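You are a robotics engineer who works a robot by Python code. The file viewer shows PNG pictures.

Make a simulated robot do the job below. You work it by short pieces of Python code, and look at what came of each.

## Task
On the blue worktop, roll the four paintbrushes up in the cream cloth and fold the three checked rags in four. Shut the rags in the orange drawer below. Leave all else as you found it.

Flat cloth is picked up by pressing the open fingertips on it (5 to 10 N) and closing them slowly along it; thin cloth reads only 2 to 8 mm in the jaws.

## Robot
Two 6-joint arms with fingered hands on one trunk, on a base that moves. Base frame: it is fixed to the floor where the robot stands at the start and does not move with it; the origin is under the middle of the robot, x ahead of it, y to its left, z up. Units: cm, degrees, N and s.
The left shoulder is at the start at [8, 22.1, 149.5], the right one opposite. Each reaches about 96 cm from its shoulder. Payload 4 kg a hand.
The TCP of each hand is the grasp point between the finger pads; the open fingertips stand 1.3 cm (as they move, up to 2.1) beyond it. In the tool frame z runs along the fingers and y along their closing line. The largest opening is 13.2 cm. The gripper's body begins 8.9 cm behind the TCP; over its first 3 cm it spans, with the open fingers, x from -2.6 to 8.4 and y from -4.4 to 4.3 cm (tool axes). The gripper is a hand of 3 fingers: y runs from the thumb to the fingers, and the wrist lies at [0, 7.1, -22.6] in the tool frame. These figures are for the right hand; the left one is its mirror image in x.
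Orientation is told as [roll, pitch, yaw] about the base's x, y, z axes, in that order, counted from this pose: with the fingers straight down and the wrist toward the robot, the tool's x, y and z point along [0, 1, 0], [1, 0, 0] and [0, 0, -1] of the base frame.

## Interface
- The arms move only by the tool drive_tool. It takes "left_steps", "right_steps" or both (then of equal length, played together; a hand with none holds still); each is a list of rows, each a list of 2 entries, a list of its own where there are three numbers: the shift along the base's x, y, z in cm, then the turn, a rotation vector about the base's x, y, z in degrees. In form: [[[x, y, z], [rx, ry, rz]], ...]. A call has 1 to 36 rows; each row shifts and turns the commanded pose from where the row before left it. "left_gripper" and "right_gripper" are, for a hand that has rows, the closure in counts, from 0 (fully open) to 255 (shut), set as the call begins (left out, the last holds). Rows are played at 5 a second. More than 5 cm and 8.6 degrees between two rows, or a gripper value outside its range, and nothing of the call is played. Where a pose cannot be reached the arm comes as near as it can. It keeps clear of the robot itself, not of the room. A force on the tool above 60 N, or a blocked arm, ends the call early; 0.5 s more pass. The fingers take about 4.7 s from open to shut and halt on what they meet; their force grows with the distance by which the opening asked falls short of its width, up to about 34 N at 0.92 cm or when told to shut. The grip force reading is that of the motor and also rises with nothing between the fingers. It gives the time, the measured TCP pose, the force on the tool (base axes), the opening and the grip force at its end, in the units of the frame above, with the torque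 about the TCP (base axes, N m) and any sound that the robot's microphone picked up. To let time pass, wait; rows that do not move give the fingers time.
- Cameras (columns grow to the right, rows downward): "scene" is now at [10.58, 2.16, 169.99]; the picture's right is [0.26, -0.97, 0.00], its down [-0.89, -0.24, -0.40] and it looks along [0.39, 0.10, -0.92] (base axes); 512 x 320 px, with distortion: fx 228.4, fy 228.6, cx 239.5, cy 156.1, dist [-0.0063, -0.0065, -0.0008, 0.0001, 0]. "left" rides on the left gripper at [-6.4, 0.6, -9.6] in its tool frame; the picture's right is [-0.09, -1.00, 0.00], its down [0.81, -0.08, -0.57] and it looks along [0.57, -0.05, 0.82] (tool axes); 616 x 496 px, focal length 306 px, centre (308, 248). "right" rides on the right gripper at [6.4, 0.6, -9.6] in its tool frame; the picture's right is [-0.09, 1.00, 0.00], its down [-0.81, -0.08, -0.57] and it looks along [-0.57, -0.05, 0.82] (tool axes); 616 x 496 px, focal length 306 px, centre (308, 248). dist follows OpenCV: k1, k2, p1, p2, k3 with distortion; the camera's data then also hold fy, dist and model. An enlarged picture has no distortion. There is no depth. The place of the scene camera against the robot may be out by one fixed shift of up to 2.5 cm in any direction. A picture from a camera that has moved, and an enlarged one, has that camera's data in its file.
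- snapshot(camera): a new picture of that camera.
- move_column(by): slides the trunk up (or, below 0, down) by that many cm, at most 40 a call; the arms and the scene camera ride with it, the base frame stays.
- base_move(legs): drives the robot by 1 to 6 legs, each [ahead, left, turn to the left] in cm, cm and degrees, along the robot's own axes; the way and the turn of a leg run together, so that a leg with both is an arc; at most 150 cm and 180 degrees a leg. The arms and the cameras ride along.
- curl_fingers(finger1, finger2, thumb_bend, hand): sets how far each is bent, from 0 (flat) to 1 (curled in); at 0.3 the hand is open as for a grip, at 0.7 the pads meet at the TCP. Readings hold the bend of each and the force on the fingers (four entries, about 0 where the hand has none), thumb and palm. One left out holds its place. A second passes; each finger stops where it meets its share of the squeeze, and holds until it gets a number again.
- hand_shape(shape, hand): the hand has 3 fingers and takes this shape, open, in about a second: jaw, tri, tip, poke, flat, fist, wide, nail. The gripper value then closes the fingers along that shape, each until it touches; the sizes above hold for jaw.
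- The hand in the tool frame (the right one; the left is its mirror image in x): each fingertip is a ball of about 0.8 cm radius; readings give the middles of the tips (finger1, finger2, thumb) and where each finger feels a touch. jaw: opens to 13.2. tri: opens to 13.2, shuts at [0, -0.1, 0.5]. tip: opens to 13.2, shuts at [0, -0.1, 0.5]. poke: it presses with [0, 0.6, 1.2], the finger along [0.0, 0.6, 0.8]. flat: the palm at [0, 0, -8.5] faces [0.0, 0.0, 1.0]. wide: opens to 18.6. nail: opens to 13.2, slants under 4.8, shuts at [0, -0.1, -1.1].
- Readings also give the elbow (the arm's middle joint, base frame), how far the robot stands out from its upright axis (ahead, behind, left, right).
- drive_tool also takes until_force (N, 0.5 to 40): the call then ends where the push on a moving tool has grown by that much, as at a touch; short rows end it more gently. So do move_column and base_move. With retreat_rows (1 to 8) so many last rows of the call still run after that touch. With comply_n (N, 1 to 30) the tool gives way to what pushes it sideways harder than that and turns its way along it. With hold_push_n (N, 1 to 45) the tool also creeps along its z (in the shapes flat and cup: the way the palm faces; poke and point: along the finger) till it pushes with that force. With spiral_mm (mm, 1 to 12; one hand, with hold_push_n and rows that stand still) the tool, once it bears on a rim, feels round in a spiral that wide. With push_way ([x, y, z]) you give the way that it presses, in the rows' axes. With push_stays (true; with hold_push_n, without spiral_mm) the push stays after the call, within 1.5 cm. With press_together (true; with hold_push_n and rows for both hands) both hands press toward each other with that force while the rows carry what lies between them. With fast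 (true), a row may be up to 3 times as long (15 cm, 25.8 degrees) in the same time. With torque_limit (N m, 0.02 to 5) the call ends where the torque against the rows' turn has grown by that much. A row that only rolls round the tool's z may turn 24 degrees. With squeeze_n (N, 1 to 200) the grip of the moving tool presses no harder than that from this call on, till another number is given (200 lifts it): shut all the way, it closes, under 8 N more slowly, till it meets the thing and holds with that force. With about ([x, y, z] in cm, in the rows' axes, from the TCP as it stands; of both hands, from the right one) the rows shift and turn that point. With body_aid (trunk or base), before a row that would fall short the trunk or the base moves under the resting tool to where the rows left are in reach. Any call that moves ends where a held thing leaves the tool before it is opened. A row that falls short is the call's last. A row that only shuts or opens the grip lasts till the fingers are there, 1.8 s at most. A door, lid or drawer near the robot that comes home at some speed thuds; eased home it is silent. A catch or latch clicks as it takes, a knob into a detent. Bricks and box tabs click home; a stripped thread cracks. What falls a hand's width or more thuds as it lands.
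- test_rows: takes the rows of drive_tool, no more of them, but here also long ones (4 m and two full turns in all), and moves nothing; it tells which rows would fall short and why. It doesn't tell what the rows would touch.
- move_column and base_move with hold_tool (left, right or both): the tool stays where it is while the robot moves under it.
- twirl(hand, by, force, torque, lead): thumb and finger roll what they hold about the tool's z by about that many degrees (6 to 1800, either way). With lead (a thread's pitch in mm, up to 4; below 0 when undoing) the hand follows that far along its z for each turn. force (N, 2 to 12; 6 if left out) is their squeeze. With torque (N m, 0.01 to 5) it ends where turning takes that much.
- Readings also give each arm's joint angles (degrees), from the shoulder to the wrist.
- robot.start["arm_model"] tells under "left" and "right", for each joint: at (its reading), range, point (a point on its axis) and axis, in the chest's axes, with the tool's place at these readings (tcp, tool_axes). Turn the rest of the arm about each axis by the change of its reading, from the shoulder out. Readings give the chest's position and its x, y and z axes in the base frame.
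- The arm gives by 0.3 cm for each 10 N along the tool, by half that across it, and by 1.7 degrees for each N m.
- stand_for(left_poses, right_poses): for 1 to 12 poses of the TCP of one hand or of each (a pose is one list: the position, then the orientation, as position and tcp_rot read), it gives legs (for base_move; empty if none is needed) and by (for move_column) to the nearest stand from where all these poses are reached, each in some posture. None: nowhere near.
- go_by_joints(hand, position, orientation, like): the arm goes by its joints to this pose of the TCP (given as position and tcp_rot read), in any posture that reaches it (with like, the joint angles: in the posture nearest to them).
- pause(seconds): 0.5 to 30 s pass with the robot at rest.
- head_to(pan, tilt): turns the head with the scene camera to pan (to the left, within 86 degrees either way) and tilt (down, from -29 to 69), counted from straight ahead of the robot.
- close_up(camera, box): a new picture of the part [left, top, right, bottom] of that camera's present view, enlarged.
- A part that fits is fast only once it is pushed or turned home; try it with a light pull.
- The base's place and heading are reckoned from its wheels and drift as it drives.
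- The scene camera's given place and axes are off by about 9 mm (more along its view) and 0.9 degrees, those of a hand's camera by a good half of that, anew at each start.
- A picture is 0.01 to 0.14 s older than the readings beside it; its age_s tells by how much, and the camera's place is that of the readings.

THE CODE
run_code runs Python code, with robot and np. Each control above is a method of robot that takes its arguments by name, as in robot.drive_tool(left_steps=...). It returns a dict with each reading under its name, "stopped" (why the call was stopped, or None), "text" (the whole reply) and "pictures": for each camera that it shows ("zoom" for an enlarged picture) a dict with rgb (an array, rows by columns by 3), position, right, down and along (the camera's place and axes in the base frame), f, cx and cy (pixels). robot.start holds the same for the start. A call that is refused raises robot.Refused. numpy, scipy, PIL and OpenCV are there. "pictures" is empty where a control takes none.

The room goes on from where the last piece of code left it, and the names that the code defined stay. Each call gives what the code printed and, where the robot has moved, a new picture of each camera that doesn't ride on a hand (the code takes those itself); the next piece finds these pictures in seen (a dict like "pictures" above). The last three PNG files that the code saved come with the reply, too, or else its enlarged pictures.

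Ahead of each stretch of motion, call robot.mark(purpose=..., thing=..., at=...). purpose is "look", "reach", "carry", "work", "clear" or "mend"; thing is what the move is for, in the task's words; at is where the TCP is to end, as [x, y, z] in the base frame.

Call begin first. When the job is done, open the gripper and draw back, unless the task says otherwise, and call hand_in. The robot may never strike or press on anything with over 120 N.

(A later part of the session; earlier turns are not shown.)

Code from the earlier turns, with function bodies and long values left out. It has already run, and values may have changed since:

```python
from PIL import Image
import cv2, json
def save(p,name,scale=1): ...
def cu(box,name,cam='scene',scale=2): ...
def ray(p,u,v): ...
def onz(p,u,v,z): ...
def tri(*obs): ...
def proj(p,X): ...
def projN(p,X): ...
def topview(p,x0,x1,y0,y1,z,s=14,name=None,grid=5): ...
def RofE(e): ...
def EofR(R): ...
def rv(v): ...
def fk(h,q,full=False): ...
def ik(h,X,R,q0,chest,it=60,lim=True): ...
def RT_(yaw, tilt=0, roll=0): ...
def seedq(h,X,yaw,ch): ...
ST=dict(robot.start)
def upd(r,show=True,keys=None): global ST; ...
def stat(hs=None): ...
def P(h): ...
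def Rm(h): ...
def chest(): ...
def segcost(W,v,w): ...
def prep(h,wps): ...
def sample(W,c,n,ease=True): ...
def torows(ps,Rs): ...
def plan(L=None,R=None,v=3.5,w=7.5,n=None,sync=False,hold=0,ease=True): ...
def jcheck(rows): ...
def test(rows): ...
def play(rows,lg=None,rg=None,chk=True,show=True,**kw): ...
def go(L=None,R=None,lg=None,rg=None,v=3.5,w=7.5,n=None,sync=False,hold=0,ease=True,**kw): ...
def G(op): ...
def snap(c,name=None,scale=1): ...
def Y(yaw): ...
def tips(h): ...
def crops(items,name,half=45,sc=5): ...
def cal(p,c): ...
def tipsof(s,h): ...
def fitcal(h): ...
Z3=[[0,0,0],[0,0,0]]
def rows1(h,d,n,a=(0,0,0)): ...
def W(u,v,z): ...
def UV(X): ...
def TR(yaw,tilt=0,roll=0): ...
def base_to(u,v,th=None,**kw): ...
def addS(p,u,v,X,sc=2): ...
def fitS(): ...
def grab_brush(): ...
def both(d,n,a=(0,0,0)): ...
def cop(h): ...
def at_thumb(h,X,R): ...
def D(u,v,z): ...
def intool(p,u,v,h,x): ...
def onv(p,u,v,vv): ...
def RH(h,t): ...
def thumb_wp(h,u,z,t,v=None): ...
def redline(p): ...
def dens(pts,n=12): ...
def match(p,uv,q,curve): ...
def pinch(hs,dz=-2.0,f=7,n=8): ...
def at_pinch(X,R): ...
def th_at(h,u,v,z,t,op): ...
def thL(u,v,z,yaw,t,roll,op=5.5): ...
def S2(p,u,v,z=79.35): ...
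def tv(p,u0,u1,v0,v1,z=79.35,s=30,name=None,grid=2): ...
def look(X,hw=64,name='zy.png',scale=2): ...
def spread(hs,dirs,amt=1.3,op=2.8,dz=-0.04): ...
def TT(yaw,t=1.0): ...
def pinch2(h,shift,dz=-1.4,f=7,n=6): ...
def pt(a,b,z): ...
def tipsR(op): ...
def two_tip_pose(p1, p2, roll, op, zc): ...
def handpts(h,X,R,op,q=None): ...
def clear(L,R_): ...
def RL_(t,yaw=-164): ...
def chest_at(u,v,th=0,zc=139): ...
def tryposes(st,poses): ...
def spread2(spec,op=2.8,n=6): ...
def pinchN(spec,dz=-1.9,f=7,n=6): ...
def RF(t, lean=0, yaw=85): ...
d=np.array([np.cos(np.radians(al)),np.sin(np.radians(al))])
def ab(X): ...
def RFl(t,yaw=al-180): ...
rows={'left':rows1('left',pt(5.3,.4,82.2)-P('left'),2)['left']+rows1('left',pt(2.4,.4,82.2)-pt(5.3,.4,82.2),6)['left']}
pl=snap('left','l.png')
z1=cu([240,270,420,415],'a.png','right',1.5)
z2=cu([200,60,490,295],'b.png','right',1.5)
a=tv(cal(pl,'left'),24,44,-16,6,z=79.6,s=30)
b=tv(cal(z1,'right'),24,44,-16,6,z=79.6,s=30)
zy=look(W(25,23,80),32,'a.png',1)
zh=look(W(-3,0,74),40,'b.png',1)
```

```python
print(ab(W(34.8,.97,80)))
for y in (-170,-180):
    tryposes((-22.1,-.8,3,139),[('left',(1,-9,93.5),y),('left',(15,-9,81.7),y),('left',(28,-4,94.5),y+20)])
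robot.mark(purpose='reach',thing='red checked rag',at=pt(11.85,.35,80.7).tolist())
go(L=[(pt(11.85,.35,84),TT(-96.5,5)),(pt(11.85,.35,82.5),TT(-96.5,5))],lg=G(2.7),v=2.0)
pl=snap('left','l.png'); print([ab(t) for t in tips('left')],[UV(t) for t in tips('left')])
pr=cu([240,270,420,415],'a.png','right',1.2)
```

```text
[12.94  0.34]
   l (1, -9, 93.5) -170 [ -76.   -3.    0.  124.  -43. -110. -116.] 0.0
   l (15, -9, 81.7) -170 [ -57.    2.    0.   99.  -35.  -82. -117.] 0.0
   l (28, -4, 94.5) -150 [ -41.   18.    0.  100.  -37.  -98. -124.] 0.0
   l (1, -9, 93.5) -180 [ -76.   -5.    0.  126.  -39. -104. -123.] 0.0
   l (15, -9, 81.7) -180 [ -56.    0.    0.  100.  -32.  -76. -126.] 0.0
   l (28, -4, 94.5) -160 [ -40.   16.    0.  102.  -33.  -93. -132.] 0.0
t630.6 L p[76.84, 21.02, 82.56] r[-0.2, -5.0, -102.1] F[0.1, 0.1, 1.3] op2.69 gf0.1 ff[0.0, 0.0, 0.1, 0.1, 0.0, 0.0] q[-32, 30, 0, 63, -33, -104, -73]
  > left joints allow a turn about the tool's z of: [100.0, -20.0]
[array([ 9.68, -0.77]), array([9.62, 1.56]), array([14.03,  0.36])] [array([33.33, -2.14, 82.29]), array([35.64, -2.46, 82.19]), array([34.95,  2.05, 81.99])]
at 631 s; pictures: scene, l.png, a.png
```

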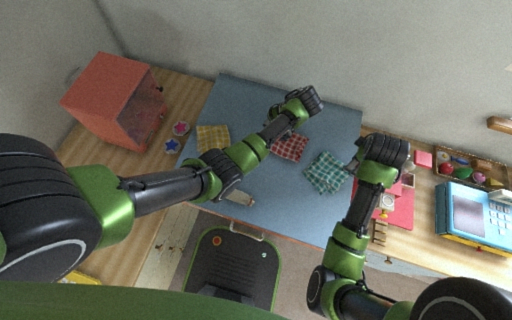

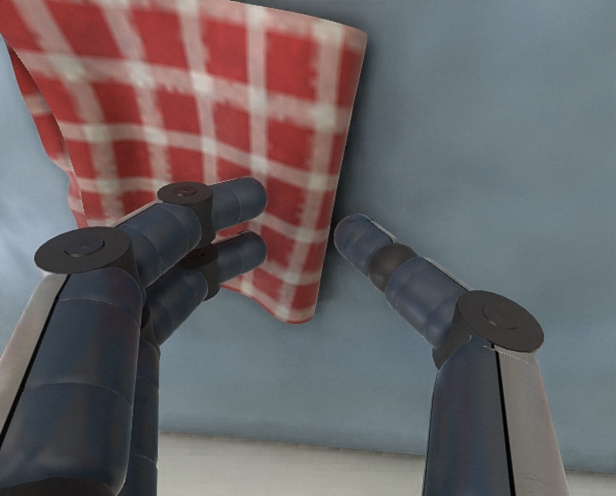

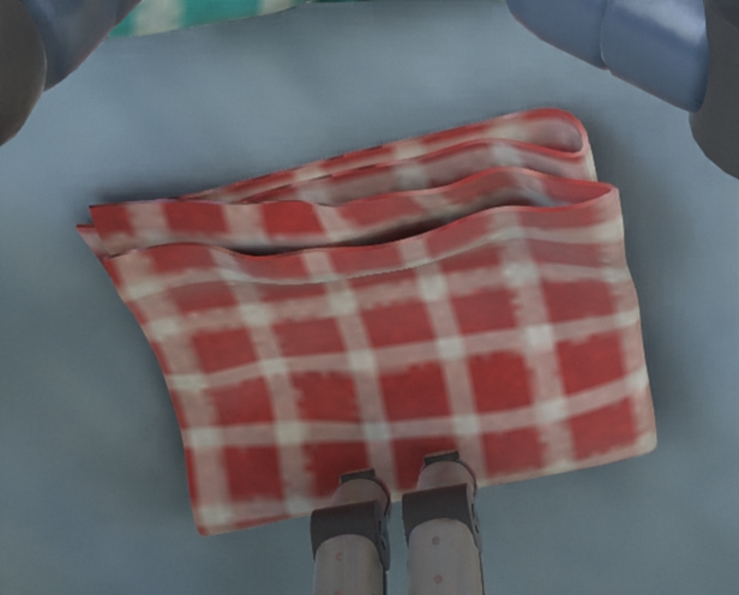

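```python
c=cal(pl,'left')
for zz in (79.6,80.2,80.8):
    print(zz,[ab(onz(c,*px,zz)) for px in [(366,33),(348,145),(334,220),(315,318)]])
cr=cal(pr,'right')
print(UV(tri((c,366,31),(cr,655/1.2,447/1.2))[0]),UV(tri((c,310,321),(cr,200/1.2,533/1.2))[0]),pr['rgb'].shape)
```

```text
79.6 [array([13.1 , -6.15]), array([13.14, -2.45]), array([13.09,  1.04]), array([12.96,  7.77])]
80.2 [array([13.06, -6.14]), array([13.11, -2.62]), array([13.06,  0.7 ]), array([12.93,  7.11])]
80.8 [array([13.03, -6.13]), array([13.07, -2.79]), array([13.03,  0.37]), array([12.91,  6.46])]
[28.34  1.81 80.4 ] [41.47 -0.03 80.74] (496, 616, 3)
at 631 s; pictures: none, as the robot has not moved
```

```python
robot.mark(purpose='reach',thing='red checked rag',at=pt(10.8,.35,80.6).tolist())
play(rows1('left',D(*(d*.15),-2.3),6),until_force=4,show=False)
play({'left':[Z3]*4},hold_push_n=7,chk=False,show=False)
print(cop('left'),[UV(t) for t in tips('left')])
play({'left':rows1('left',D(*(-d*1.2),0),6)['left']+[Z3]*3},lg=255,hold_push_n=7,squeeze_n=7,chk=False)
pl=snap('left','l.png'); pr=cu([240,270,420,415],'a.png','right',1.2)
```

```text
STOPPED: stopped in row 6 (left hand): the force on the tool changed by as much as was asked; the commanded pose now lies on the row's line, as far along as the tool got
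  > left joints allow a turn about the tool's z of: [100.0, -50.0]
  > stopped in row 6 (left hand): the force on the tool changed by as much as was asked; the commanded pose now lies on the row's line, as far along as the tool got
  > left joints allow a turn about the tool's z of: [100.0, -50.0]
(array([-0.23,  0.28,  6.9 ]), array([-0.23,  1.23])) [array([33.39, -1.99, 80.35]), array([35.69, -2.32, 80.26]), array([35.  ,  2.2 , 80.07])]
t635.7 L p[76.71, 19.91, 80.69] r[-0.1, -5.0, -102.1] F[0.4, 1.7, 5.4] op0.2 gf6.6 ff[0.1, 0.0, 0.0, 0.1, 0.1, 0.1] q[-33, 31, 0, 57, -33, -101, -70]
  > left joints allow a turn about the tool's z of: [100.0, -240.0]
at 636 s; pictures: scene, l.png, a.png
```

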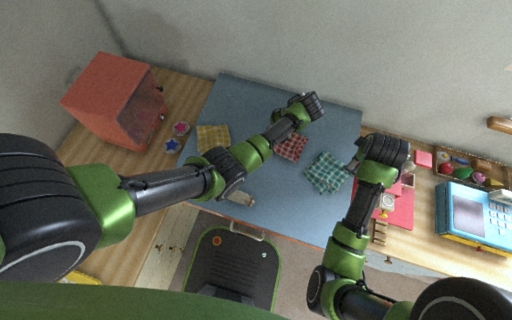

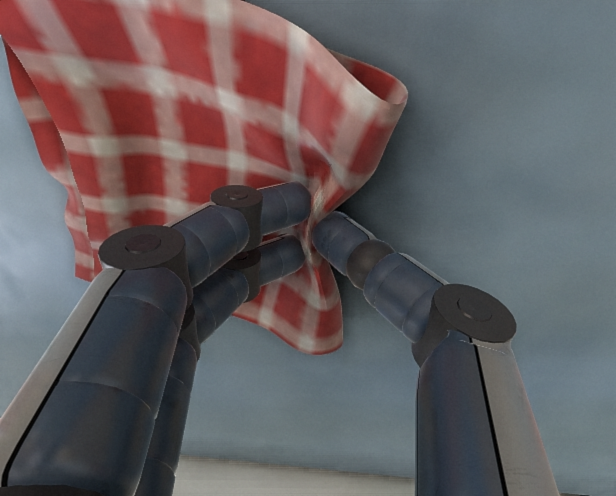

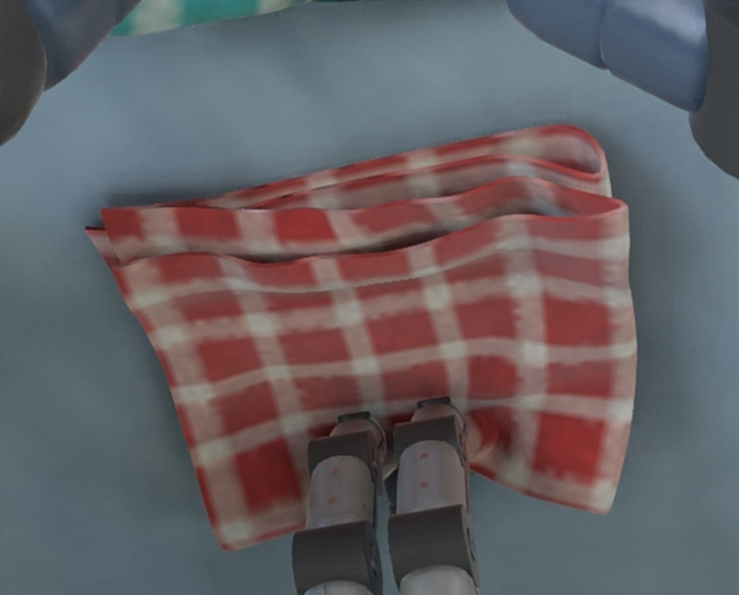

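```python
robot.mark(purpose='carry',thing='red checked rag',at=W(24,-7,95).tolist())
rows=plan(L=[(pt(10.2,.35,82.5),TT(-96.5,4)),(pt(7.5,.2,86),TT(-100,2)),(W(31.5,-5.5,91),TR(-122)),(W(28,-6,95),TR(-146)),(W(24,-7,95),TR(-170))],v=2.5,w=7)
jcheck(rows)
if test(rows):
    play(rows,lg=255,squeeze_n=20)
    pl=snap('left','l.png'); pr=snap('right','r.png')
```

```text
jc left 15 min [ -46.   14.    0.   58.  -42. -108. -137.] max [-33.  33.   0. 107. -31. -93. -70.] minabsJ6 93.0 err 0.0
t639.5 L p[65.51, 15.24, 94.78] r[0.0, -0.2, -175.7] F[0.4, 0.0, 1.1] op0.13 gf19.9 ff[0.0, 0.0, 0.0, 0.0, 0.1, 0.1] q[-46, 14, 0, 107, -31, -93, -136]
  > left joints allow a turn about the tool's z of: [30.0, -40.0]
at 640 s; pictures: scene, l.png, r.png
```

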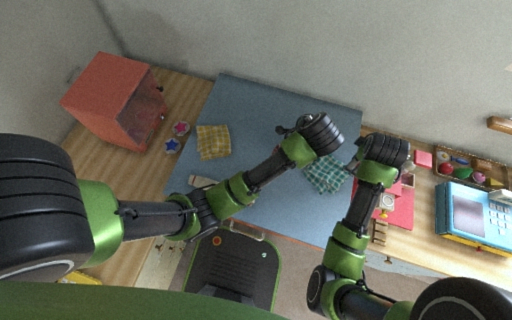

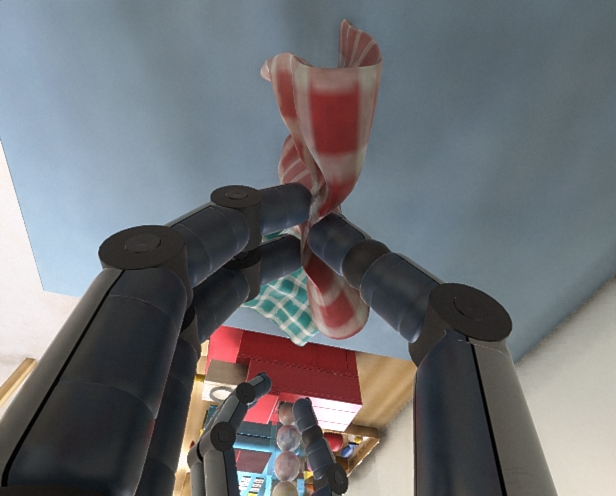

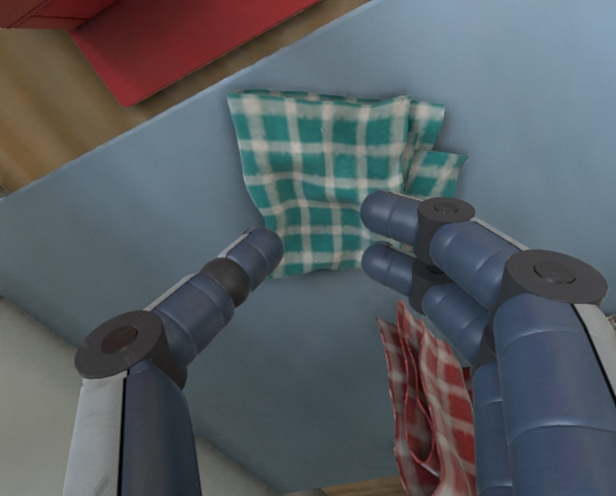

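```python
def laypts(u0,v0,ang,yaw,zs=79.15,prof=((0,93.5),(1.8,91),(5.5,88.2),(10,85),(14,81.7))):
    e=np.array([np.cos(np.radians(ang)),np.sin(np.radians(ang))])
    return [(W(u0+s*e[0],v0+s*e[1],z-79.15+zs),TR(yaw)) for s,z in prof]
wp=laypts(1.5,-9,0,-180)
robot.mark(purpose='carry',thing='red checked rag',at=wp[-1][0].tolist())
rows=plan(L=[(W(4,-9,95.3),TR(-180)),wp[0]],v=3.0,hold=2)
jcheck(rows)
if test(rows):
    play(rows)
    pl=snap('left','l.png')
    rows=plan(L=wp[1:],v=1.5); jcheck(rows); print(test(rows))
```

```text
jc left 12 min [ -75.   -4.    0.  108.  -39. -104. -136.] max [ -47.   12.    0.  126.  -31.  -94. -123.] minabsJ6 94.0 err 0.0
t642.7 L p[42.93, 15.46, 93.49] r[0.1, 0.0, 174.8] F[0.6, 0.1, 1.3] op0.13 gf20.2 ff[0.0, 0.0, 0.0, 0.0, 0.1, 0.0] q[-76, -4, 0, 126, -39, -104, -123]
  > left joints allow a turn about the tool's z of: [50.0, -20.0]
  jc left 15 min [ -75.   -5.    0.  100.  -39. -103. -127.] max [ -55.    1.    0.  125.  -31.  -76. -123.] minabsJ6 76.0 err 0.0
True
at 643 s; pictures: scene, l.png
```

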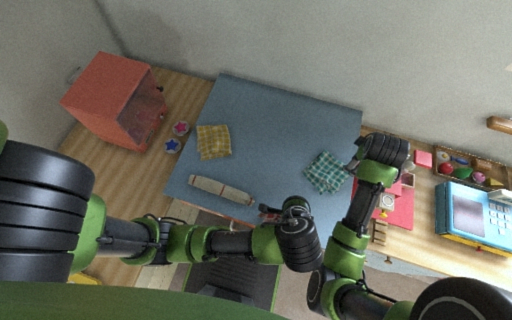

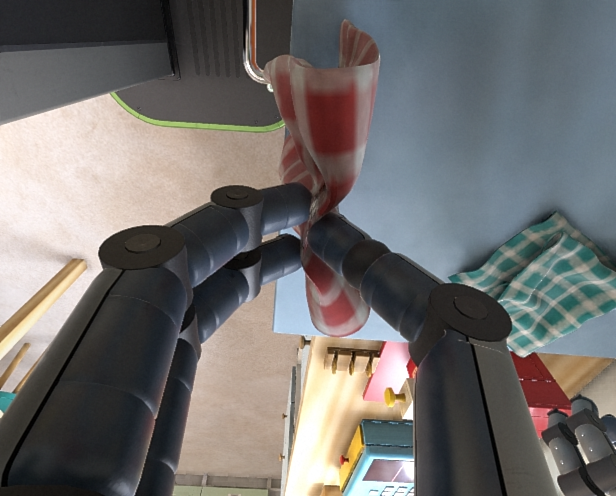

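```python
pl_h=pl
wp=laypts(2.3,-9,0,-180)
play(plan(L=[(W(3,-9,92.6),TR(-180))]+wp[1:],v=1.5))
pl=snap('left','l.png'); pr=snap('right','r.png')
z=look(W(10,-9,80),48,'zy.png')
```

```text
t649.7 L p[57.64, 13.96, 81.71] r[-0.2, 0.2, 174.3] F[0.0, 0.2, 1.5] op0.13 gf19.3 ff[0.0, 0.0, 0.0, 0.1, 0.0, 0.1] q[-55, 2, 0, 99, -32, -76, -127]
  > left joints allow a turn about the tool's z of: [30.0, -60.0]
at 650 s; pictures: scene, l.png, r.png, zy.png
```

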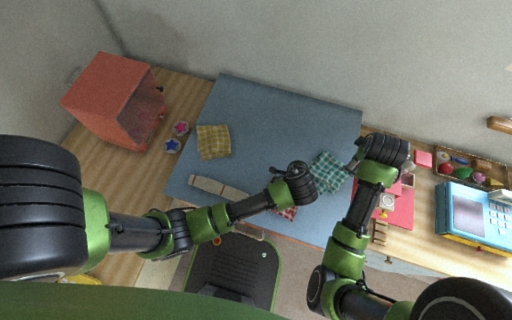

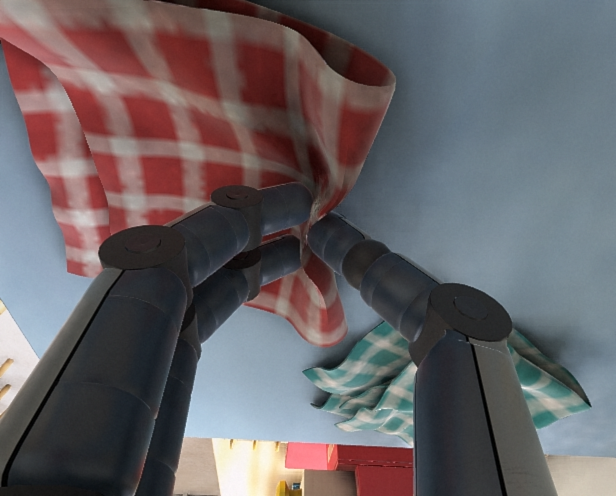

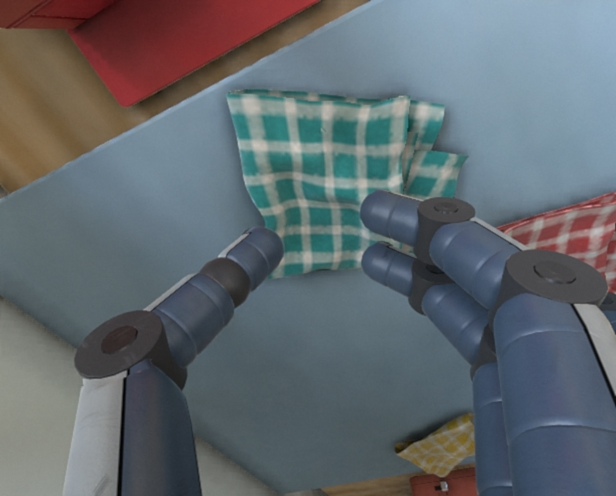

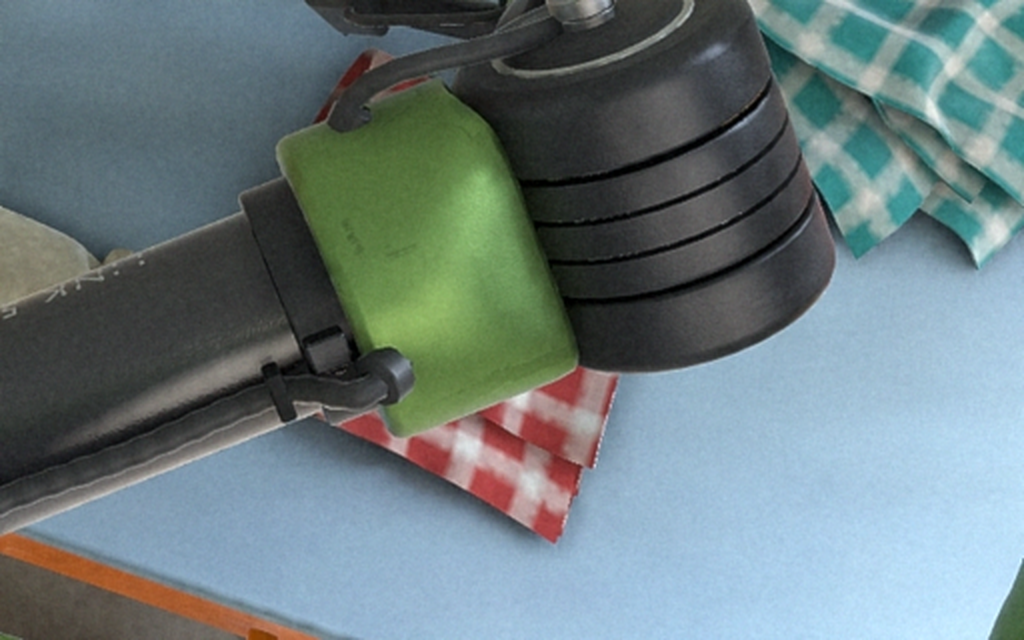

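```python
robot.mark(purpose='clear',thing='red checked rag',at=W(22,-9,89).tolist())
play(rows1('left',D(2.0,0,.4),6),lg=G(2.8))
go(L=[(W(19,-9,85),TR(-180)),(W(22,-8,89),TR(-180))],v=2.5)
pl=snap('left','l.png'); 
z=look(W(10,-9,80),48,'zy.png')
zg=look(W(25,-22,80),40,'b.png')
```

```text
t652.1 L p[59.65, 13.75, 82.09] r[-0.2, 0.2, 174.3] F[0.0, 0.5, 1.2] op2.95 gf0.0 ff[0.1, 0.1, 0.1, 0.0, 0.0, 0.0] q[-53, 4, 0, 97, -31, -75, -129]
  > left joints allow a turn about the tool's z of: [30.0, -70.0]
t653.8 L p[63.45, 14.47, 89.01] r[0.0, -0.3, 174.3] F[0.0, 0.2, 0.9] op2.95 gf0.0 ff[0.1, 0.0, 0.0, 0.1, 0.0, 0.0] q[-48, 8, 0, 104, -27, -82, -139]
  > left joints allow a turn about the tool's z of: [30.0, -60.0]
at 654 s; pictures: scene, l.png, zy.png, b.png
```

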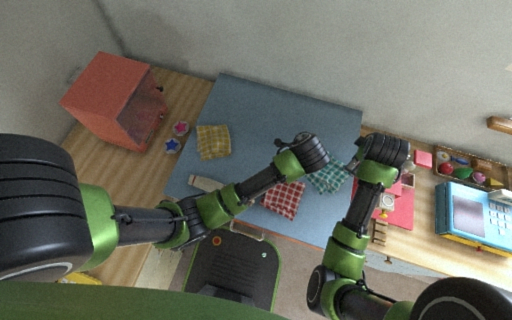

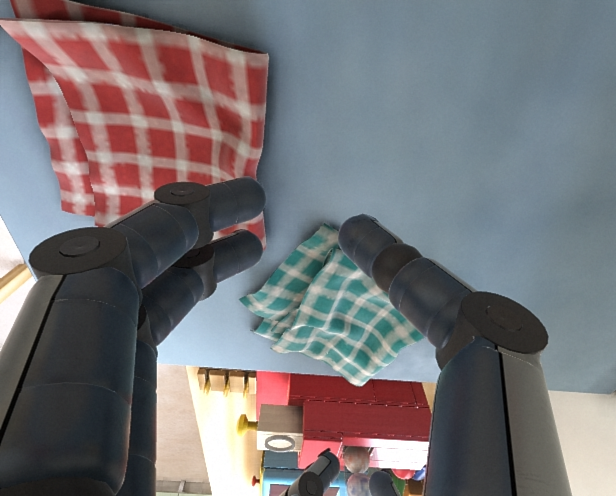

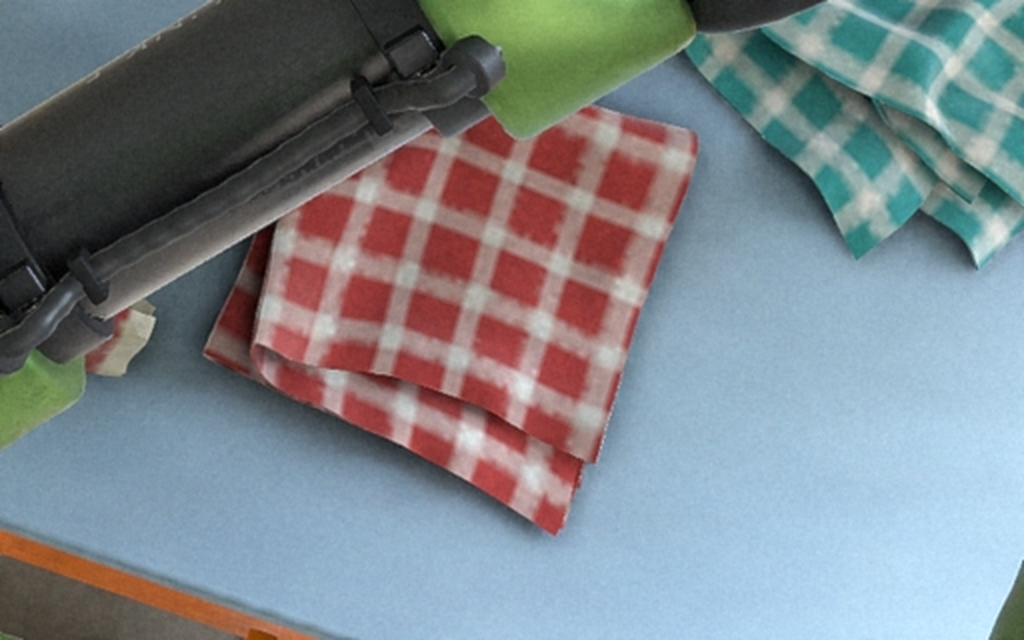

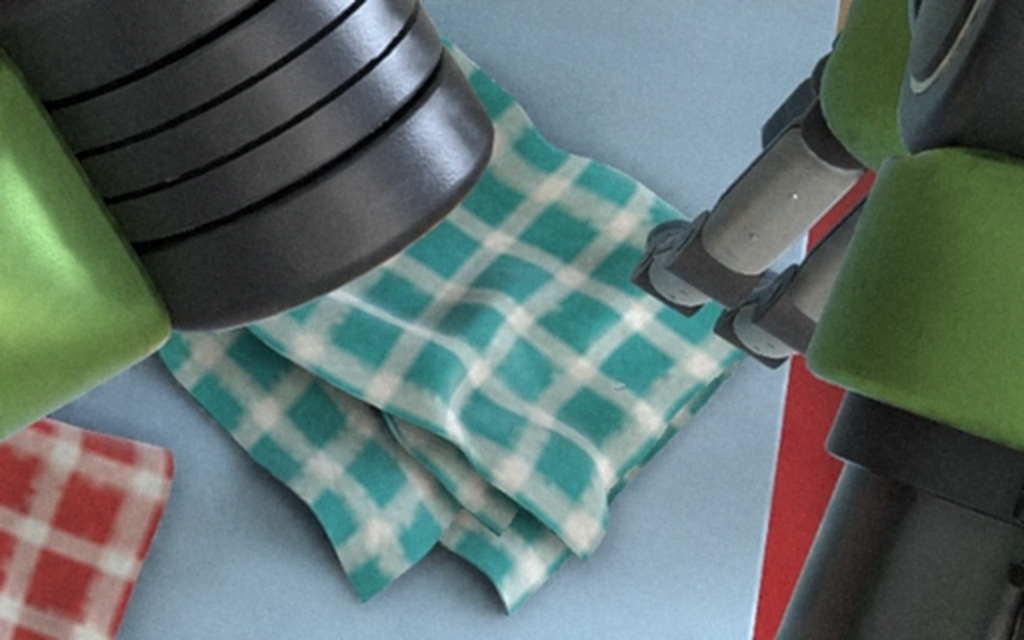

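```python
cs=cal(zg,'scene'); cr=cal(z2,'right')
pts={'Otop':((590,560),(668,112)),'Obot':((510,614),(778,142)),'Itop':((503,535),(692,228)),'Ibot':((364,602),(852,303))}
for k,(a_,b_) in pts.items():
    X,e=tri((cs,a_[0]/2,a_[1]/2),(cr,b_[0]/1.5,b_[1]/1.5)); print(k,UV(X),np.round(e,2))
a=tv(cs,12,38,-34,-10,z=79.8,s=26); b=tv(cal(pr,'right'),12,38,-34,-10,z=79.8,s=26)
Image.fromarray(np.hstack([a,b])).save('tv.png')
```

```text
Otop [ 20.51 -27.18  80.12] [0.19 0.19]
Obot [ 18.48 -25.53  79.32] [0.16 0.16]
Itop [ 20.51 -24.78  79.92] [0.16 0.16]
Ibot [ 17.5  -21.51  79.25] [0.14 0.14]
at 654 s; pictures: tv.png
```

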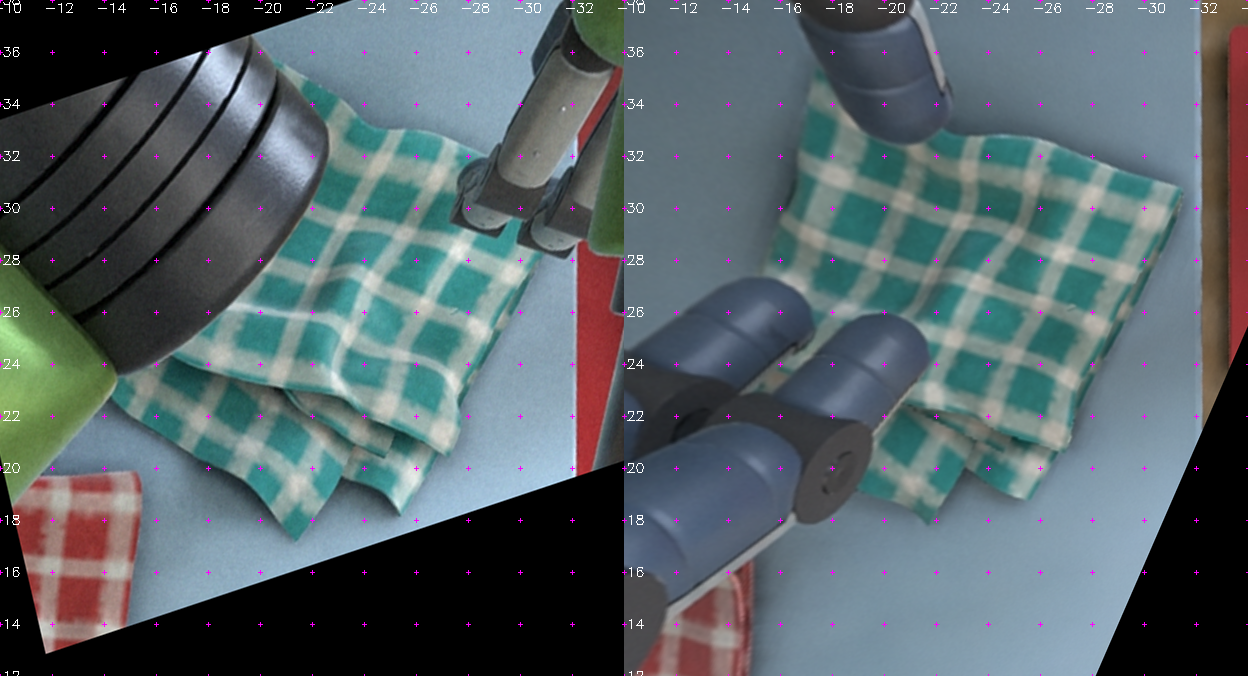

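```python
Lp=(W(20.6,-20.1,80.6),TR(-125))
for Rp in [(6,-32,89,160),(4,-33,88,150),(2,-32,87,150),(8,-36,90,140),(0,-30,86,150)]:
    print(Rp,clear(Lp,(W(*Rp[:3]),TR(Rp[3]))))
for Lq in [(29,-11.5,90,-170),(28,-9,89,-180),(25,-7,89,-185)]:
    for y in (140,160):
        print(Lq,y,clear((W(*Lq[:3]),TR(Lq[3])),(W(21,-25,80.6),TR(y))))
tryposes((-22.1,-.8,3,139),[('left',(20.6,-20.1,80.6),-125),('left',(28,-9,89),-185),('left',(24,8,104.5),-185),('right',(24,-13,104.5),175),('left',(46,8,81.8),-180),('right',(46,-13,81.8),178)])
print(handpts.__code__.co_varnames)
a,ra,q=handpts('right',W(0,0,0),TR(0)); print(np.round([UV(x) for x in a],1),ra)
```

```text
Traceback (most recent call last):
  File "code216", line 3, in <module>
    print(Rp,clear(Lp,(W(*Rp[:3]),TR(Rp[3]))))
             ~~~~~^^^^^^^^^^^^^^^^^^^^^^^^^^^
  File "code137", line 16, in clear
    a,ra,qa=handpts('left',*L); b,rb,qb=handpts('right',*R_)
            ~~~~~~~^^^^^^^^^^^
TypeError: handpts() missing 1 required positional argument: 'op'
at 654 s; pictures: none, as the robot has not moved
```

```python
Lp=(W(20.6,-20.1,80.6),TR(-125),2.6)
for Rp in [(6,-32,89,160),(4,-33,88,150),(2,-32,87,150),(8,-36,90,140),(0,-30,86,150)]:
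    print(Rp,clear(Lp,(W(*Rp[:3]),TR(Rp[3]),2.6)))
for Lq in [(29,-11.5,90,-170),(28,-9,89,-180),(25,-7,89,-185)]:
    for y in (140,160):
        print(Lq,y,clear((W(*Lq[:3]),TR(Lq[3]),0),(W(21,-25,80.6),TR(y),2.6)))
tryposes((-22.1,-.8,3,139),[('left',(20.6,-20.1,80.6),-125),('left',(28,-9,89),-185),('left',(24,8,104.5),-185),('right',(24,-13,104.5),175),('left',(46,8,81.8),-180),('right',(46,-13,81.8),178)])
a,ra,q=handpts('right',W(20,0,80),TR(180),2.6); print(np.c_[np.round([UV(x)-[20,0,80] for x in a],1),ra])
```

```text
(6, -32, 89, 160) (np.float64(2.3), 25, 23, 'lowR', 89.9, array([  32.,  -37.,    0.,  142.,    7.,  -65., -190.]))
(4, -33, 88, 150) (np.float64(4.4), 25, 23, 'lowR', 88.9, array([  35.,  -40.,    0.,  141.,    2.,  -61., -183.]))
(2, -32, 87, 150) (np.float64(5.8), 25, 23, 'lowR', 87.9, array([  36.,  -45.,    0.,  141.,    3.,  -56., -184.]))
(8, -36, 90, 140) (np.float64(3.5), 25, 23, 'lowR', 90.9, array([  33.,  -30.,    0.,  140.,   -7.,  -70., -170.]))
(0, -30, 86, 150) (np.float64(7.1), 25, 23, 'lowR', 86.9, array([  32.,  -50.,    0.,  141.,   -1.,  -51., -179.]))
(29, -11.5, 90, -170) 140 (np.float64(2.8), 25, 25, 'lowR', 81.5, array([  -1.,  -14.,    0.,  113.,  -29.,  -70., -133.]))
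(29, -11.5, 90, -170) 160 (np.float64(4.6), 25, 25, 'lowR', 81.5, array([   3.,  -16.,    0.,  115.,  -15.,  -61., -157.]))
(28, -9, 89, -180) 140 (np.float64(4.2), 25, 25, 'lowR', 81.5, array([  -1.,  -14.,    0.,  113.,  -29.,  -70., -133.]))
(28, -9, 89, -180) 160 (np.float64(6.3), 25, 25, 'lowR', 81.5, array([   3.,  -16.,    0.,  115.,  -15.,  -61., -157.]))
(25, -7, 89, -185) 140 (np.float64(5.5), 25, 25, 'lowR', 81.5, array([  -1.,  -14.,    0.,  113.,  -29.,  -70., -133.]))
(25, -7, 89, -185) 160 (np.float64(7.6), 25, 25, 'lowR', 81.5, array([   3.,  -16.,    0.,  115.,  -15.,  -61., -157.]))
   l (20.6, -20.1, 80.6) -125 [ -59.   32.    0.   53.  -37. -100.  -71.] 0.0
   l (28, -9, 89) -185 [ -42.   15.    0.   94.  -22.  -76. -147.] 0.0
   l (24, 8, 104.5) -185 [ -25.   10.    0.  131.  -11. -102. -169.] 0.0
   r (24, -13, 104.5) 175 [ -16.    6.    0.  136.  -16. -105. -165.] 0.0
   l (46, 8, 81.8) -180 [ -17.   30.    0.   60.  -11.  -51. -162.] 0.0
   r (46, -13, 81.8) 178 [  -8.   24.    0.   69.  -10.  -54. -164.] 0.0
[[ -2.1  -1.2  -0.5   0.8]
 [ -3.8  -1.2   2.    1.1]
 [ -4.9  -1.2   4.5   1.3]
 [ -4.   -1.2   7.    1.3]
 [ -3.2  -1.2   9.    1.3]
 [ -2.1   1.2  -0.5   0.8]
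 [ -3.8   1.2   2.    1.1]
 [ -4.9   1.2   4.5   1.3]
 [ -4.    1.2   7.    1.3]
 [ -3.2   1.2   9.    1.3]
 [  2.1  -0.   -0.5   0.8]
 [  3.8  -0.    2.    1.1]
 [  4.9  -0.    4.5   1.3]
 [  4.   -0.    7.    1.3]
 [  3.2  -0.    9.    1.3]
 [  2.   -0.   10.5   2.9]
 [  2.   -0.   13.    2.9]
 [  0.   -0.   10.5   2.9]
 [  0.   -0.   13.    2.9]
 [ -2.    0.   10.5   2.9]
 [ -2.    0.   13.    2.9]
 [ -0.6  -6.4   9.9   2.2]
 [ -0.6  -4.   11.    2. ]
 [  0.   -0.   16.    4.5]
 [ -2.5  -0.   19.    4.8]
 [ -7.1  -0.   22.6   5.5]
 [-24.5 -15.1  19.1   5. ]
 [-22.3 -13.2  19.6   4.5]
 [-20.1 -11.3  20.    4. ]
 [-17.9  -9.4  20.4   3.6]
 [-15.8  -7.5  20.8   3.6]
 [-13.6  -5.6  21.3   3.6]
 [-11.4  -3.8  21.7   4. ]
 [ -9.2  -1.9  22.1   4.6]
 [ -7.1   0.   22.6   5. ]]
at 654 s; pictures: none, as the robot has not moved
```

```python
def pathclear(rows,opl=2.6,opr=2.6):
    pL,RL,pR,RR=P('left'),Rm('left'),P('right'),Rm('right'); out=[]
    N=len(next(iter(rows.values())))
    for i in range(N):
        if 'left' in rows: pL=pL+rows['left'][i][0]; RL=rv(rows['left'][i][1])@RL
        if 'right' in rows: pR=pR+rows['right'][i][0]; RR=rv(rows['right'][i][1])@RR
        out.append(float(clear((pL,RL,opl),(pR,RR,opr))[0]))
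    return out
rows=plan(L=[(W(23,-9,89),TR(-160)),(W(22,-14,87),TR(-138)),(W(20.6,-20.1,83.2),TT(-125,1))],R=[(W(16,-30,90),TR(148)),(W(8,-32,88.5),TR(138)),(W(3,-32,88),TR(135))],sync=True,v=3.5)
print(pathclear(rows)); jcheck(rows)
if min(pathclear(rows))>3 and test(rows):
    robot.mark(purpose='reach',thing='green checked rag',at=W(20.6,-20.1,80.6).tolist())
    play(rows,lg=G(2.5))
    pl=snap('left','l.png'); pr=snap('right','r.png')
    im=tv(cal(pl,'left'),14,28,-28,-12,z=79.3,s=50,grid=1)
    for t in tips('left'):
        q=UV(t); cv2.circle(im,(int((-12-q[1])*50),int((28-q[0])*50)),40,(255,0,0),2); print(q)
    Image.fromarray(im).save('tv.png')
```

```text
[5.6, 5.1, 4.9, 5.0, 5.2, 5.2, 5.2, 5.5, 5.4, 5.4, 5.3]
  jc left 11 min [ -59.    9.    0.   60.  -41. -104. -137.] max [-47.  31.   0. 103. -28. -83. -74.] minabsJ6 83.0 err 0.0
  jc right 11 min [   6.  -42.    0.  123.  -17.  -78. -165.] max [  25.   -6.    0.  142.  -11.  -63. -154.] minabsJ6 63.0 err 0.0
TEST: left hand would fall short: row 11 (row 11: the arm would meet the other arm; short by 0.9 cm and 1.0 degrees; no clear posture reaches the last pose from here; it does with the base 0.0 cm ahead and -10.0 to the left; it does with the tool turned by [-30.0, -2.0, 0.0] degrees about the base axes; with body_aid the robot looks for a place from which the rows are in reach)
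right hand would fall short: row 6, 7, 8, 9, 10 (row 6: the arm would meet the robot's body; short by 0.5 cm and 1.0 degrees; no clear posture reaches the last pose from here; it does with the base 10.0 cm ahead and 0.0 to the left; it does with the tool turned by [-12.0, -10.0, 0.0] degrees about the base axes; with body_aid the robot looks for a place from which the rows are in reach)
left fingertips at the last pose, as now bent (base frame): [[58.5, 1.6, 82.7], [60.3, 0.0, 82.7], [62.4, 4.3, 82.8]]
right fingertips at the last pose, as now bent (base frame): [[39.9, -6.6, 87.5], [41.7, -5.0, 87.5], [43.7, -9.4, 87.6]]
at 654 s; pictures: scene
```

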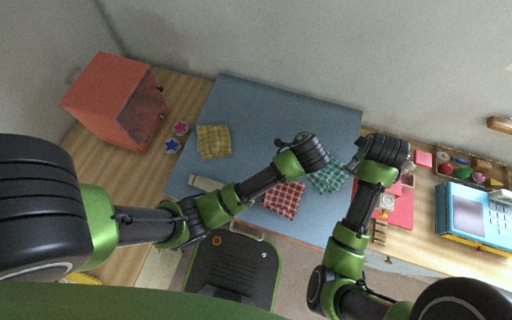

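```python
pl=snap('left')
z1=cu([190,340,470,496],'a.png','left',1.6)
z2_=look(W(20,-42,85),64,'b.png')
for Rp in [(8,-36,88,140),(6,-38,88,135),(8,-40,90,135),(4,-40,86,130),(10,-40,92,135),(10,-44,93,130)]:
    rows=plan(L=[(W(23,-9,89),TR(-160)),(W(22,-14,87),TR(-138)),(W(20.6,-20.1,80.6),TT(-125,1))],R=[(W(17,-30,91),TR(150)),(W(12,-34,Rp[2]+1),TR(142)),(W(*Rp[:3]),TR(Rp[3]))],sync=True,v=3.5)
    t=robot.test_rows(left_steps=rows['left'],right_steps=rows['right'])['text']
    print(Rp,min(pathclear(rows)),[l[:130] for l in t.split('\n') if 'short' in l])
```

```text
(8, -36, 88, 140) 3.6 ["right hand would fall short: row 6, 7, 8, 9, 10 (row 6: the arm would meet the robot's body; short by 0.4 cm and 0.0 degrees; no c"]
(6, -38, 88, 135) 4.1 ['left hand would fall short: row 11 (row 11: the arm would meet the other arm; short by 0.9 cm and 1.0 degrees; no clear posture re', "right hand would fall short: row 7, 8, 9, 10 (row 7: the arm would meet the robot's body; short by 2.0 cm and 2.0 degrees; no clea"]
(8, -40, 90, 135) 4.4 ["right hand would fall short: row 7, 8, 9, 10, 11 (row 7: the arm would meet the robot's body; short by 1.8 cm and 2.0 degrees; no "]
(4, -40, 86, 130) 3.9 ["right hand would fall short: row 6, 7, 8, 9, 10 (row 6: the arm would meet the robot's body; short by 1.0 cm and 1.0 degrees; no c"]
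(10, -40, 92, 135) 4.8 ["right hand would fall short: row 8 (row 8: the arm would meet the robot's body; short by 1.6 cm and 2.0 degrees; another posture o"]
(10, -44, 93, 130) 4.9 []
at 654 s; pictures: scene, a.png, b.png
```

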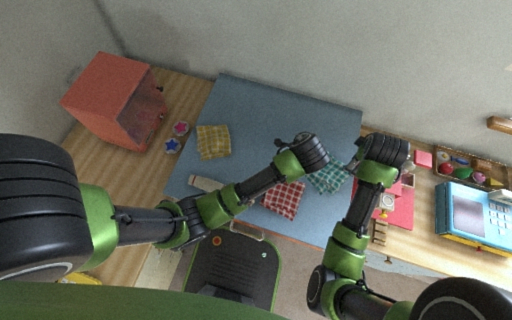

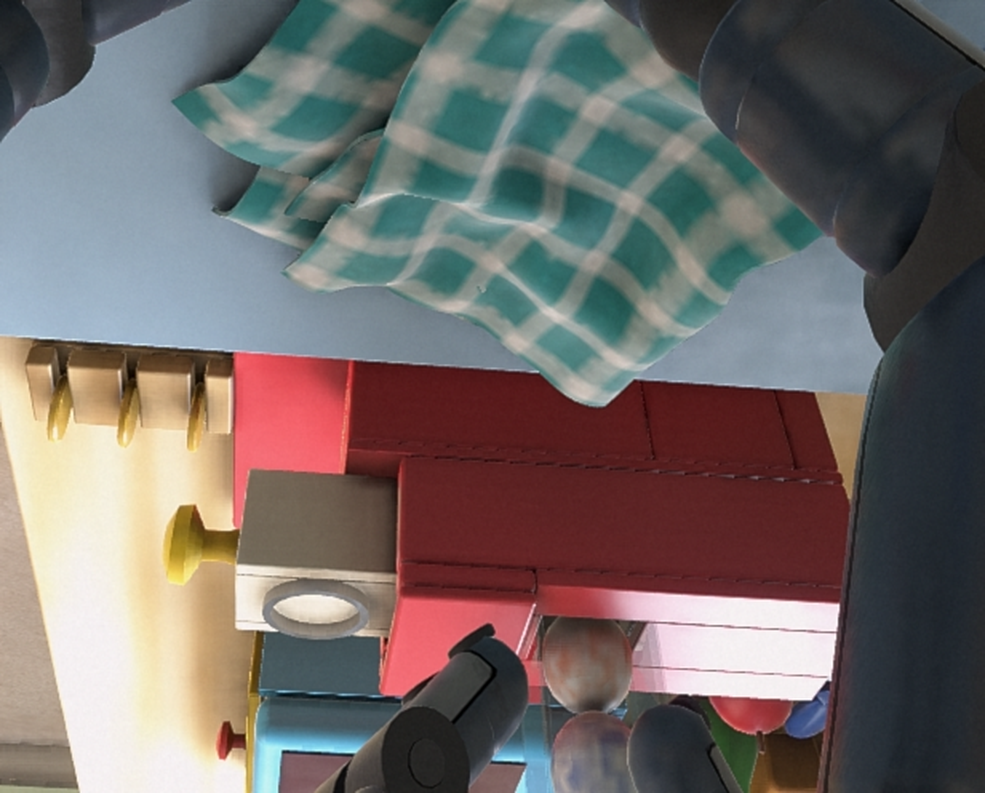

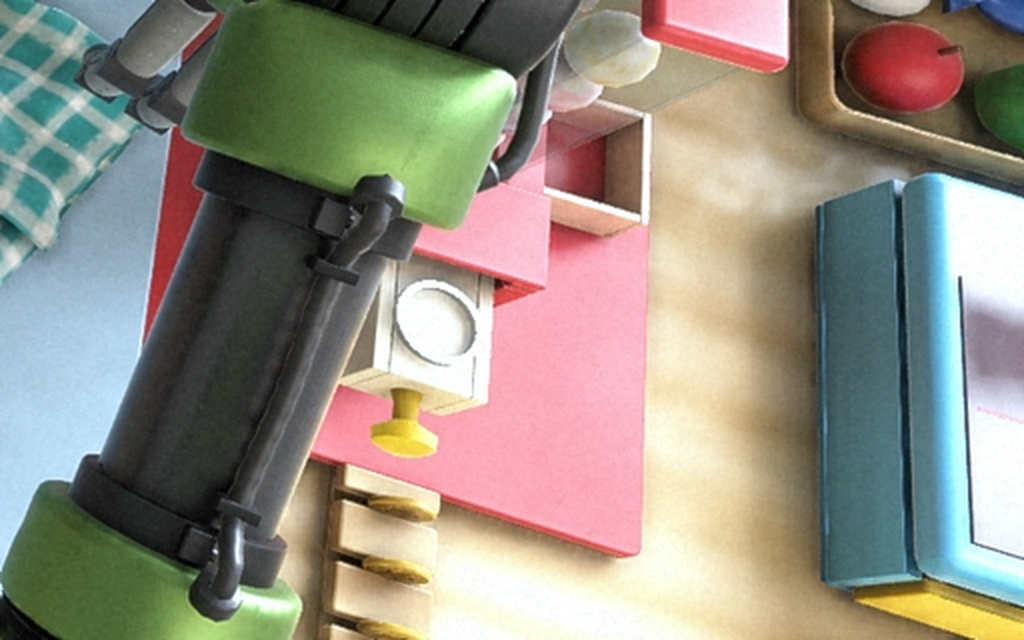

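```python
rows=plan(L=[(W(23,-9,89),TR(-160)),(W(22,-14,87),TR(-138)),(W(20.6,-20.1,83.0),TT(-125,1))],R=[(W(17,-30,91),TR(150)),(W(12,-34,94),TR(142)),(W(10,-44,93),TR(130))],sync=True,v=3.5)
if min(pathclear(rows))>3 and test(rows):
    robot.mark(purpose='reach',thing='green checked rag',at=W(20.6,-20.1,80.6).tolist())
    play(rows,lg=G(2.5))
    pl=snap('left','l.png'); pr=snap('right','r.png')
    im=tv(cal(pl,'left'),14,28,-28,-12,z=79.3,s=50,grid=1)
    for t in tips('left'):
        q=UV(t); cv2.circle(im,(int((-12-q[1])*50),int((28-q[0])*50)),40,(255,0,0),2); print(q)
    Image.fromarray(im).save('tv.png')
```

```text
t656.5 L p[60.84, 2.53, 82.99] r[0.3, -0.7, -130.7] F[0.2, 0.4, 1.4] op2.35 gf0.0 ff[0.1, 0.0, 0.0, 0.0, 0.0, 0.1] q[-59, 31, 0, 60, -38, -104, -74]
t656.5 R p[47.99, -20.25, 92.99] r[0.0, 0.1, 124.3] F[0.7, -0.3, -0.4] op3.04 gf0.1 ff[0.0, 0.1, 0.1, 0.1, 0.1, 0.0] q[44, -17, 0, 136, -6, -80, -172]
  > left joints allow a turn about the tool's z of: [90.0, -30.0]
  > right joints allow a turn about the tool's z of: [70.0, 0.0]
[ 18.36 -21.14  82.42]
[ 20.37 -22.43  82.4 ]
[ 21.83 -18.3   82.61]
at 656 s; pictures: scene, l.png, r.png, tv.png
```

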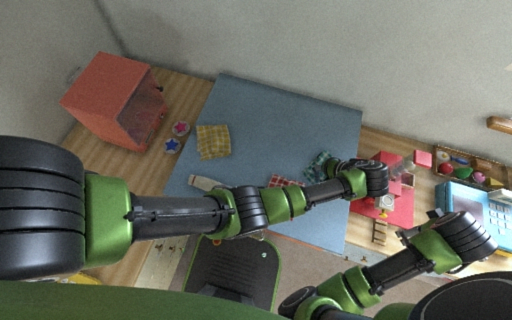

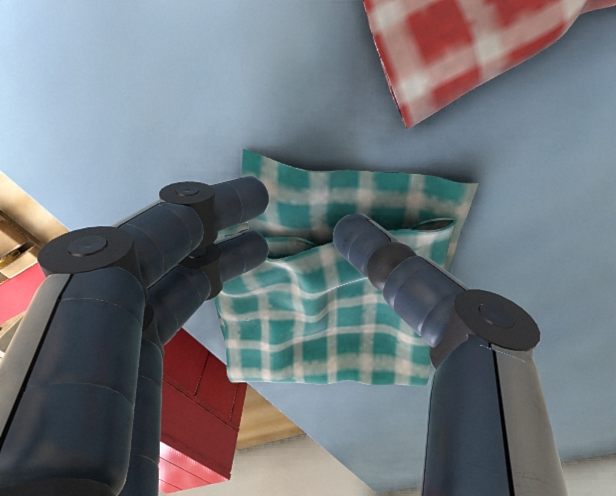

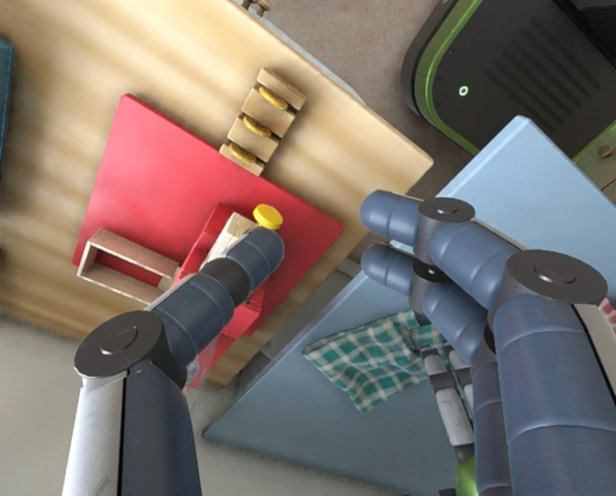

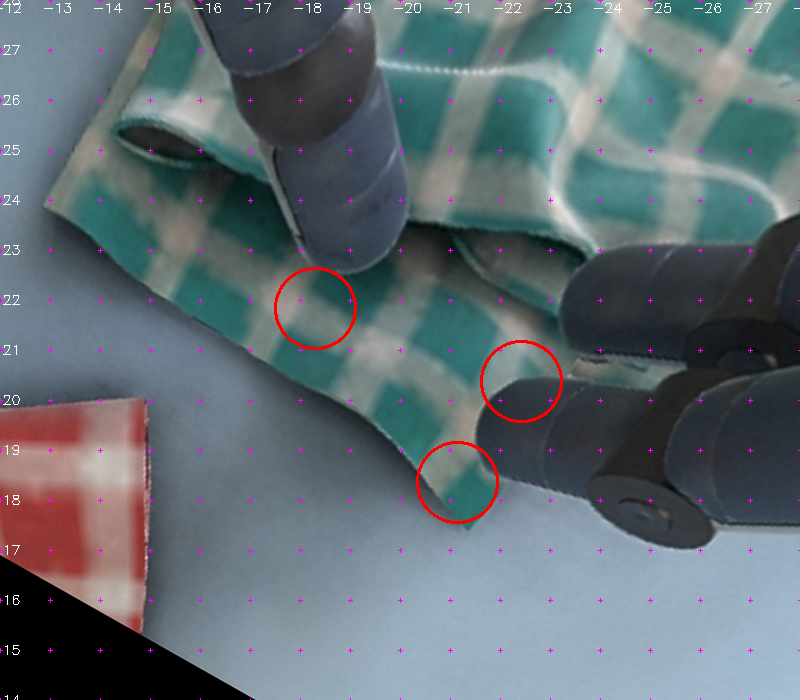

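```python
play(rows1('left',D(-.15,.1,-1.2),2),show=False)
pinch2('left',D(0,0,0),dz=-1.7)
pl=snap('left','l.png')
```

```text
> left joints allow a turn about the tool's z of: [90.0, -40.0]
STOPPED: stopped in row 4 (left hand): the force on the tool changed by as much as was asked; the commanded pose now lies on the row's line, as far along as the tool got
  > left joints allow a turn about the tool's z of: [90.0, -250.0]
  > stopped in row 4 (left hand): the force on the tool changed by as much as was asked; the commanded pose now lies on the row's line, as far along as the tool got
  > left joints allow a turn about the tool's z of: [90.0, -250.0]
cop (array([-0.45,  0.46,  7.3 ]), array([ 0.23, -1.58])) [array([ 18.24, -21.12,  79.99]), array([ 20.2 , -22.45,  80.06]), array([ 21.59, -18.37,  80.2 ])]
t663.3 L p[60.81, 2.62, 80.52] r[0.3, -0.6, -130.8] F[0.3, 1.6, 8.2] op0.08 gf7.2 ff[0.0, 0.0, 0.0, 0.0, 0.0, 0.0] q[-59, 32, 0, 55, -37, -100, -71]
  > left joints allow a turn about the tool's z of: [90.0, -250.0]
at 663 s; pictures: scene, l.png
```

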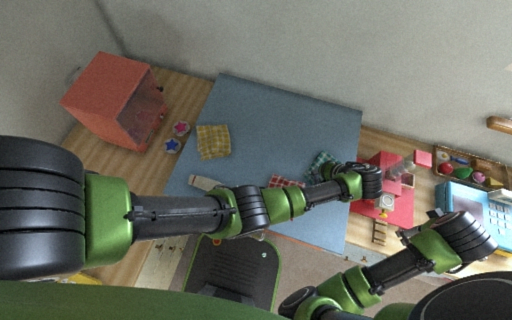

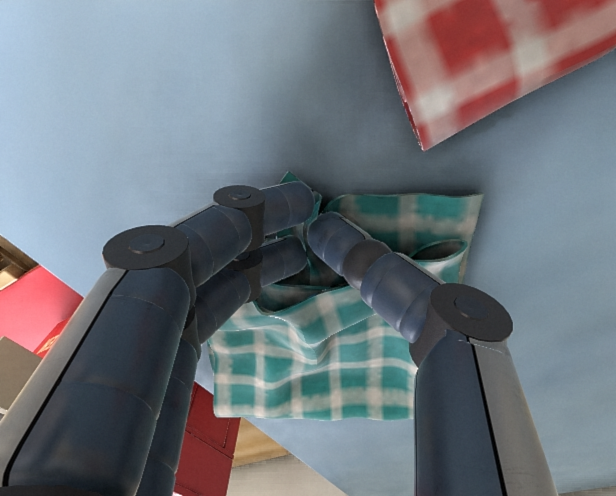

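```python
rows=plan(L=[(W(21,-19.3,84),TR(-128)),(W(24,-16.5,88.5),TR(-150)),(W(28,-11,90),TR(-178))],R=[(W(10.5,-42,93),TR(132)),(W(12,-36,93.5),TR(141)),(W(18,-28,89),TR(152))],sync=True,v=2.2)
print(pathclear(rows,0,2.6))
if min(pathclear(rows,0,2.6))>3 and test(rows):
    robot.mark(purpose='mend',thing='green checked rag',at=W(28,-11,90).tolist())
    play(rows,lg=255,squeeze_n=20)
    pl=snap('left','l.png'); pr=snap('right','r.png')
    z=look(W(25,-20,82),56,'zy.png')
```

```text
[9.4, 8.1, 7.0, 6.3, 6.0, 5.9, 5.7, 5.5, 5.3, 5.2, 5.2, 5.3]
t666.9 L p[69.04, 10.85, 89.74] r[-0.4, -0.3, 176.9] F[0.1, 0.2, 1.1] op0.01 gf19.6 ff[0.0, 0.1, 0.0, 0.0, 0.1, 0.0] q[-46, 18, 0, 91, -28, -80, -137]
t666.9 R p[57.51, -5.0, 89.01] r[0.0, -0.2, 146.4] F[0.7, -0.9, 0.1] op3.04 gf0.0 ff[0.0, 0.0, 0.0, 0.0, 0.0, 0.1] q[8, -19, 0, 131, -15, -75, -158]
  > left joints allow a turn about the tool's z of: [30.0, -60.0]
  > right joints allow a turn about the tool's z of: [70.0, -10.0]
at 667 s; pictures: scene, l.png, r.png, zy.png
```

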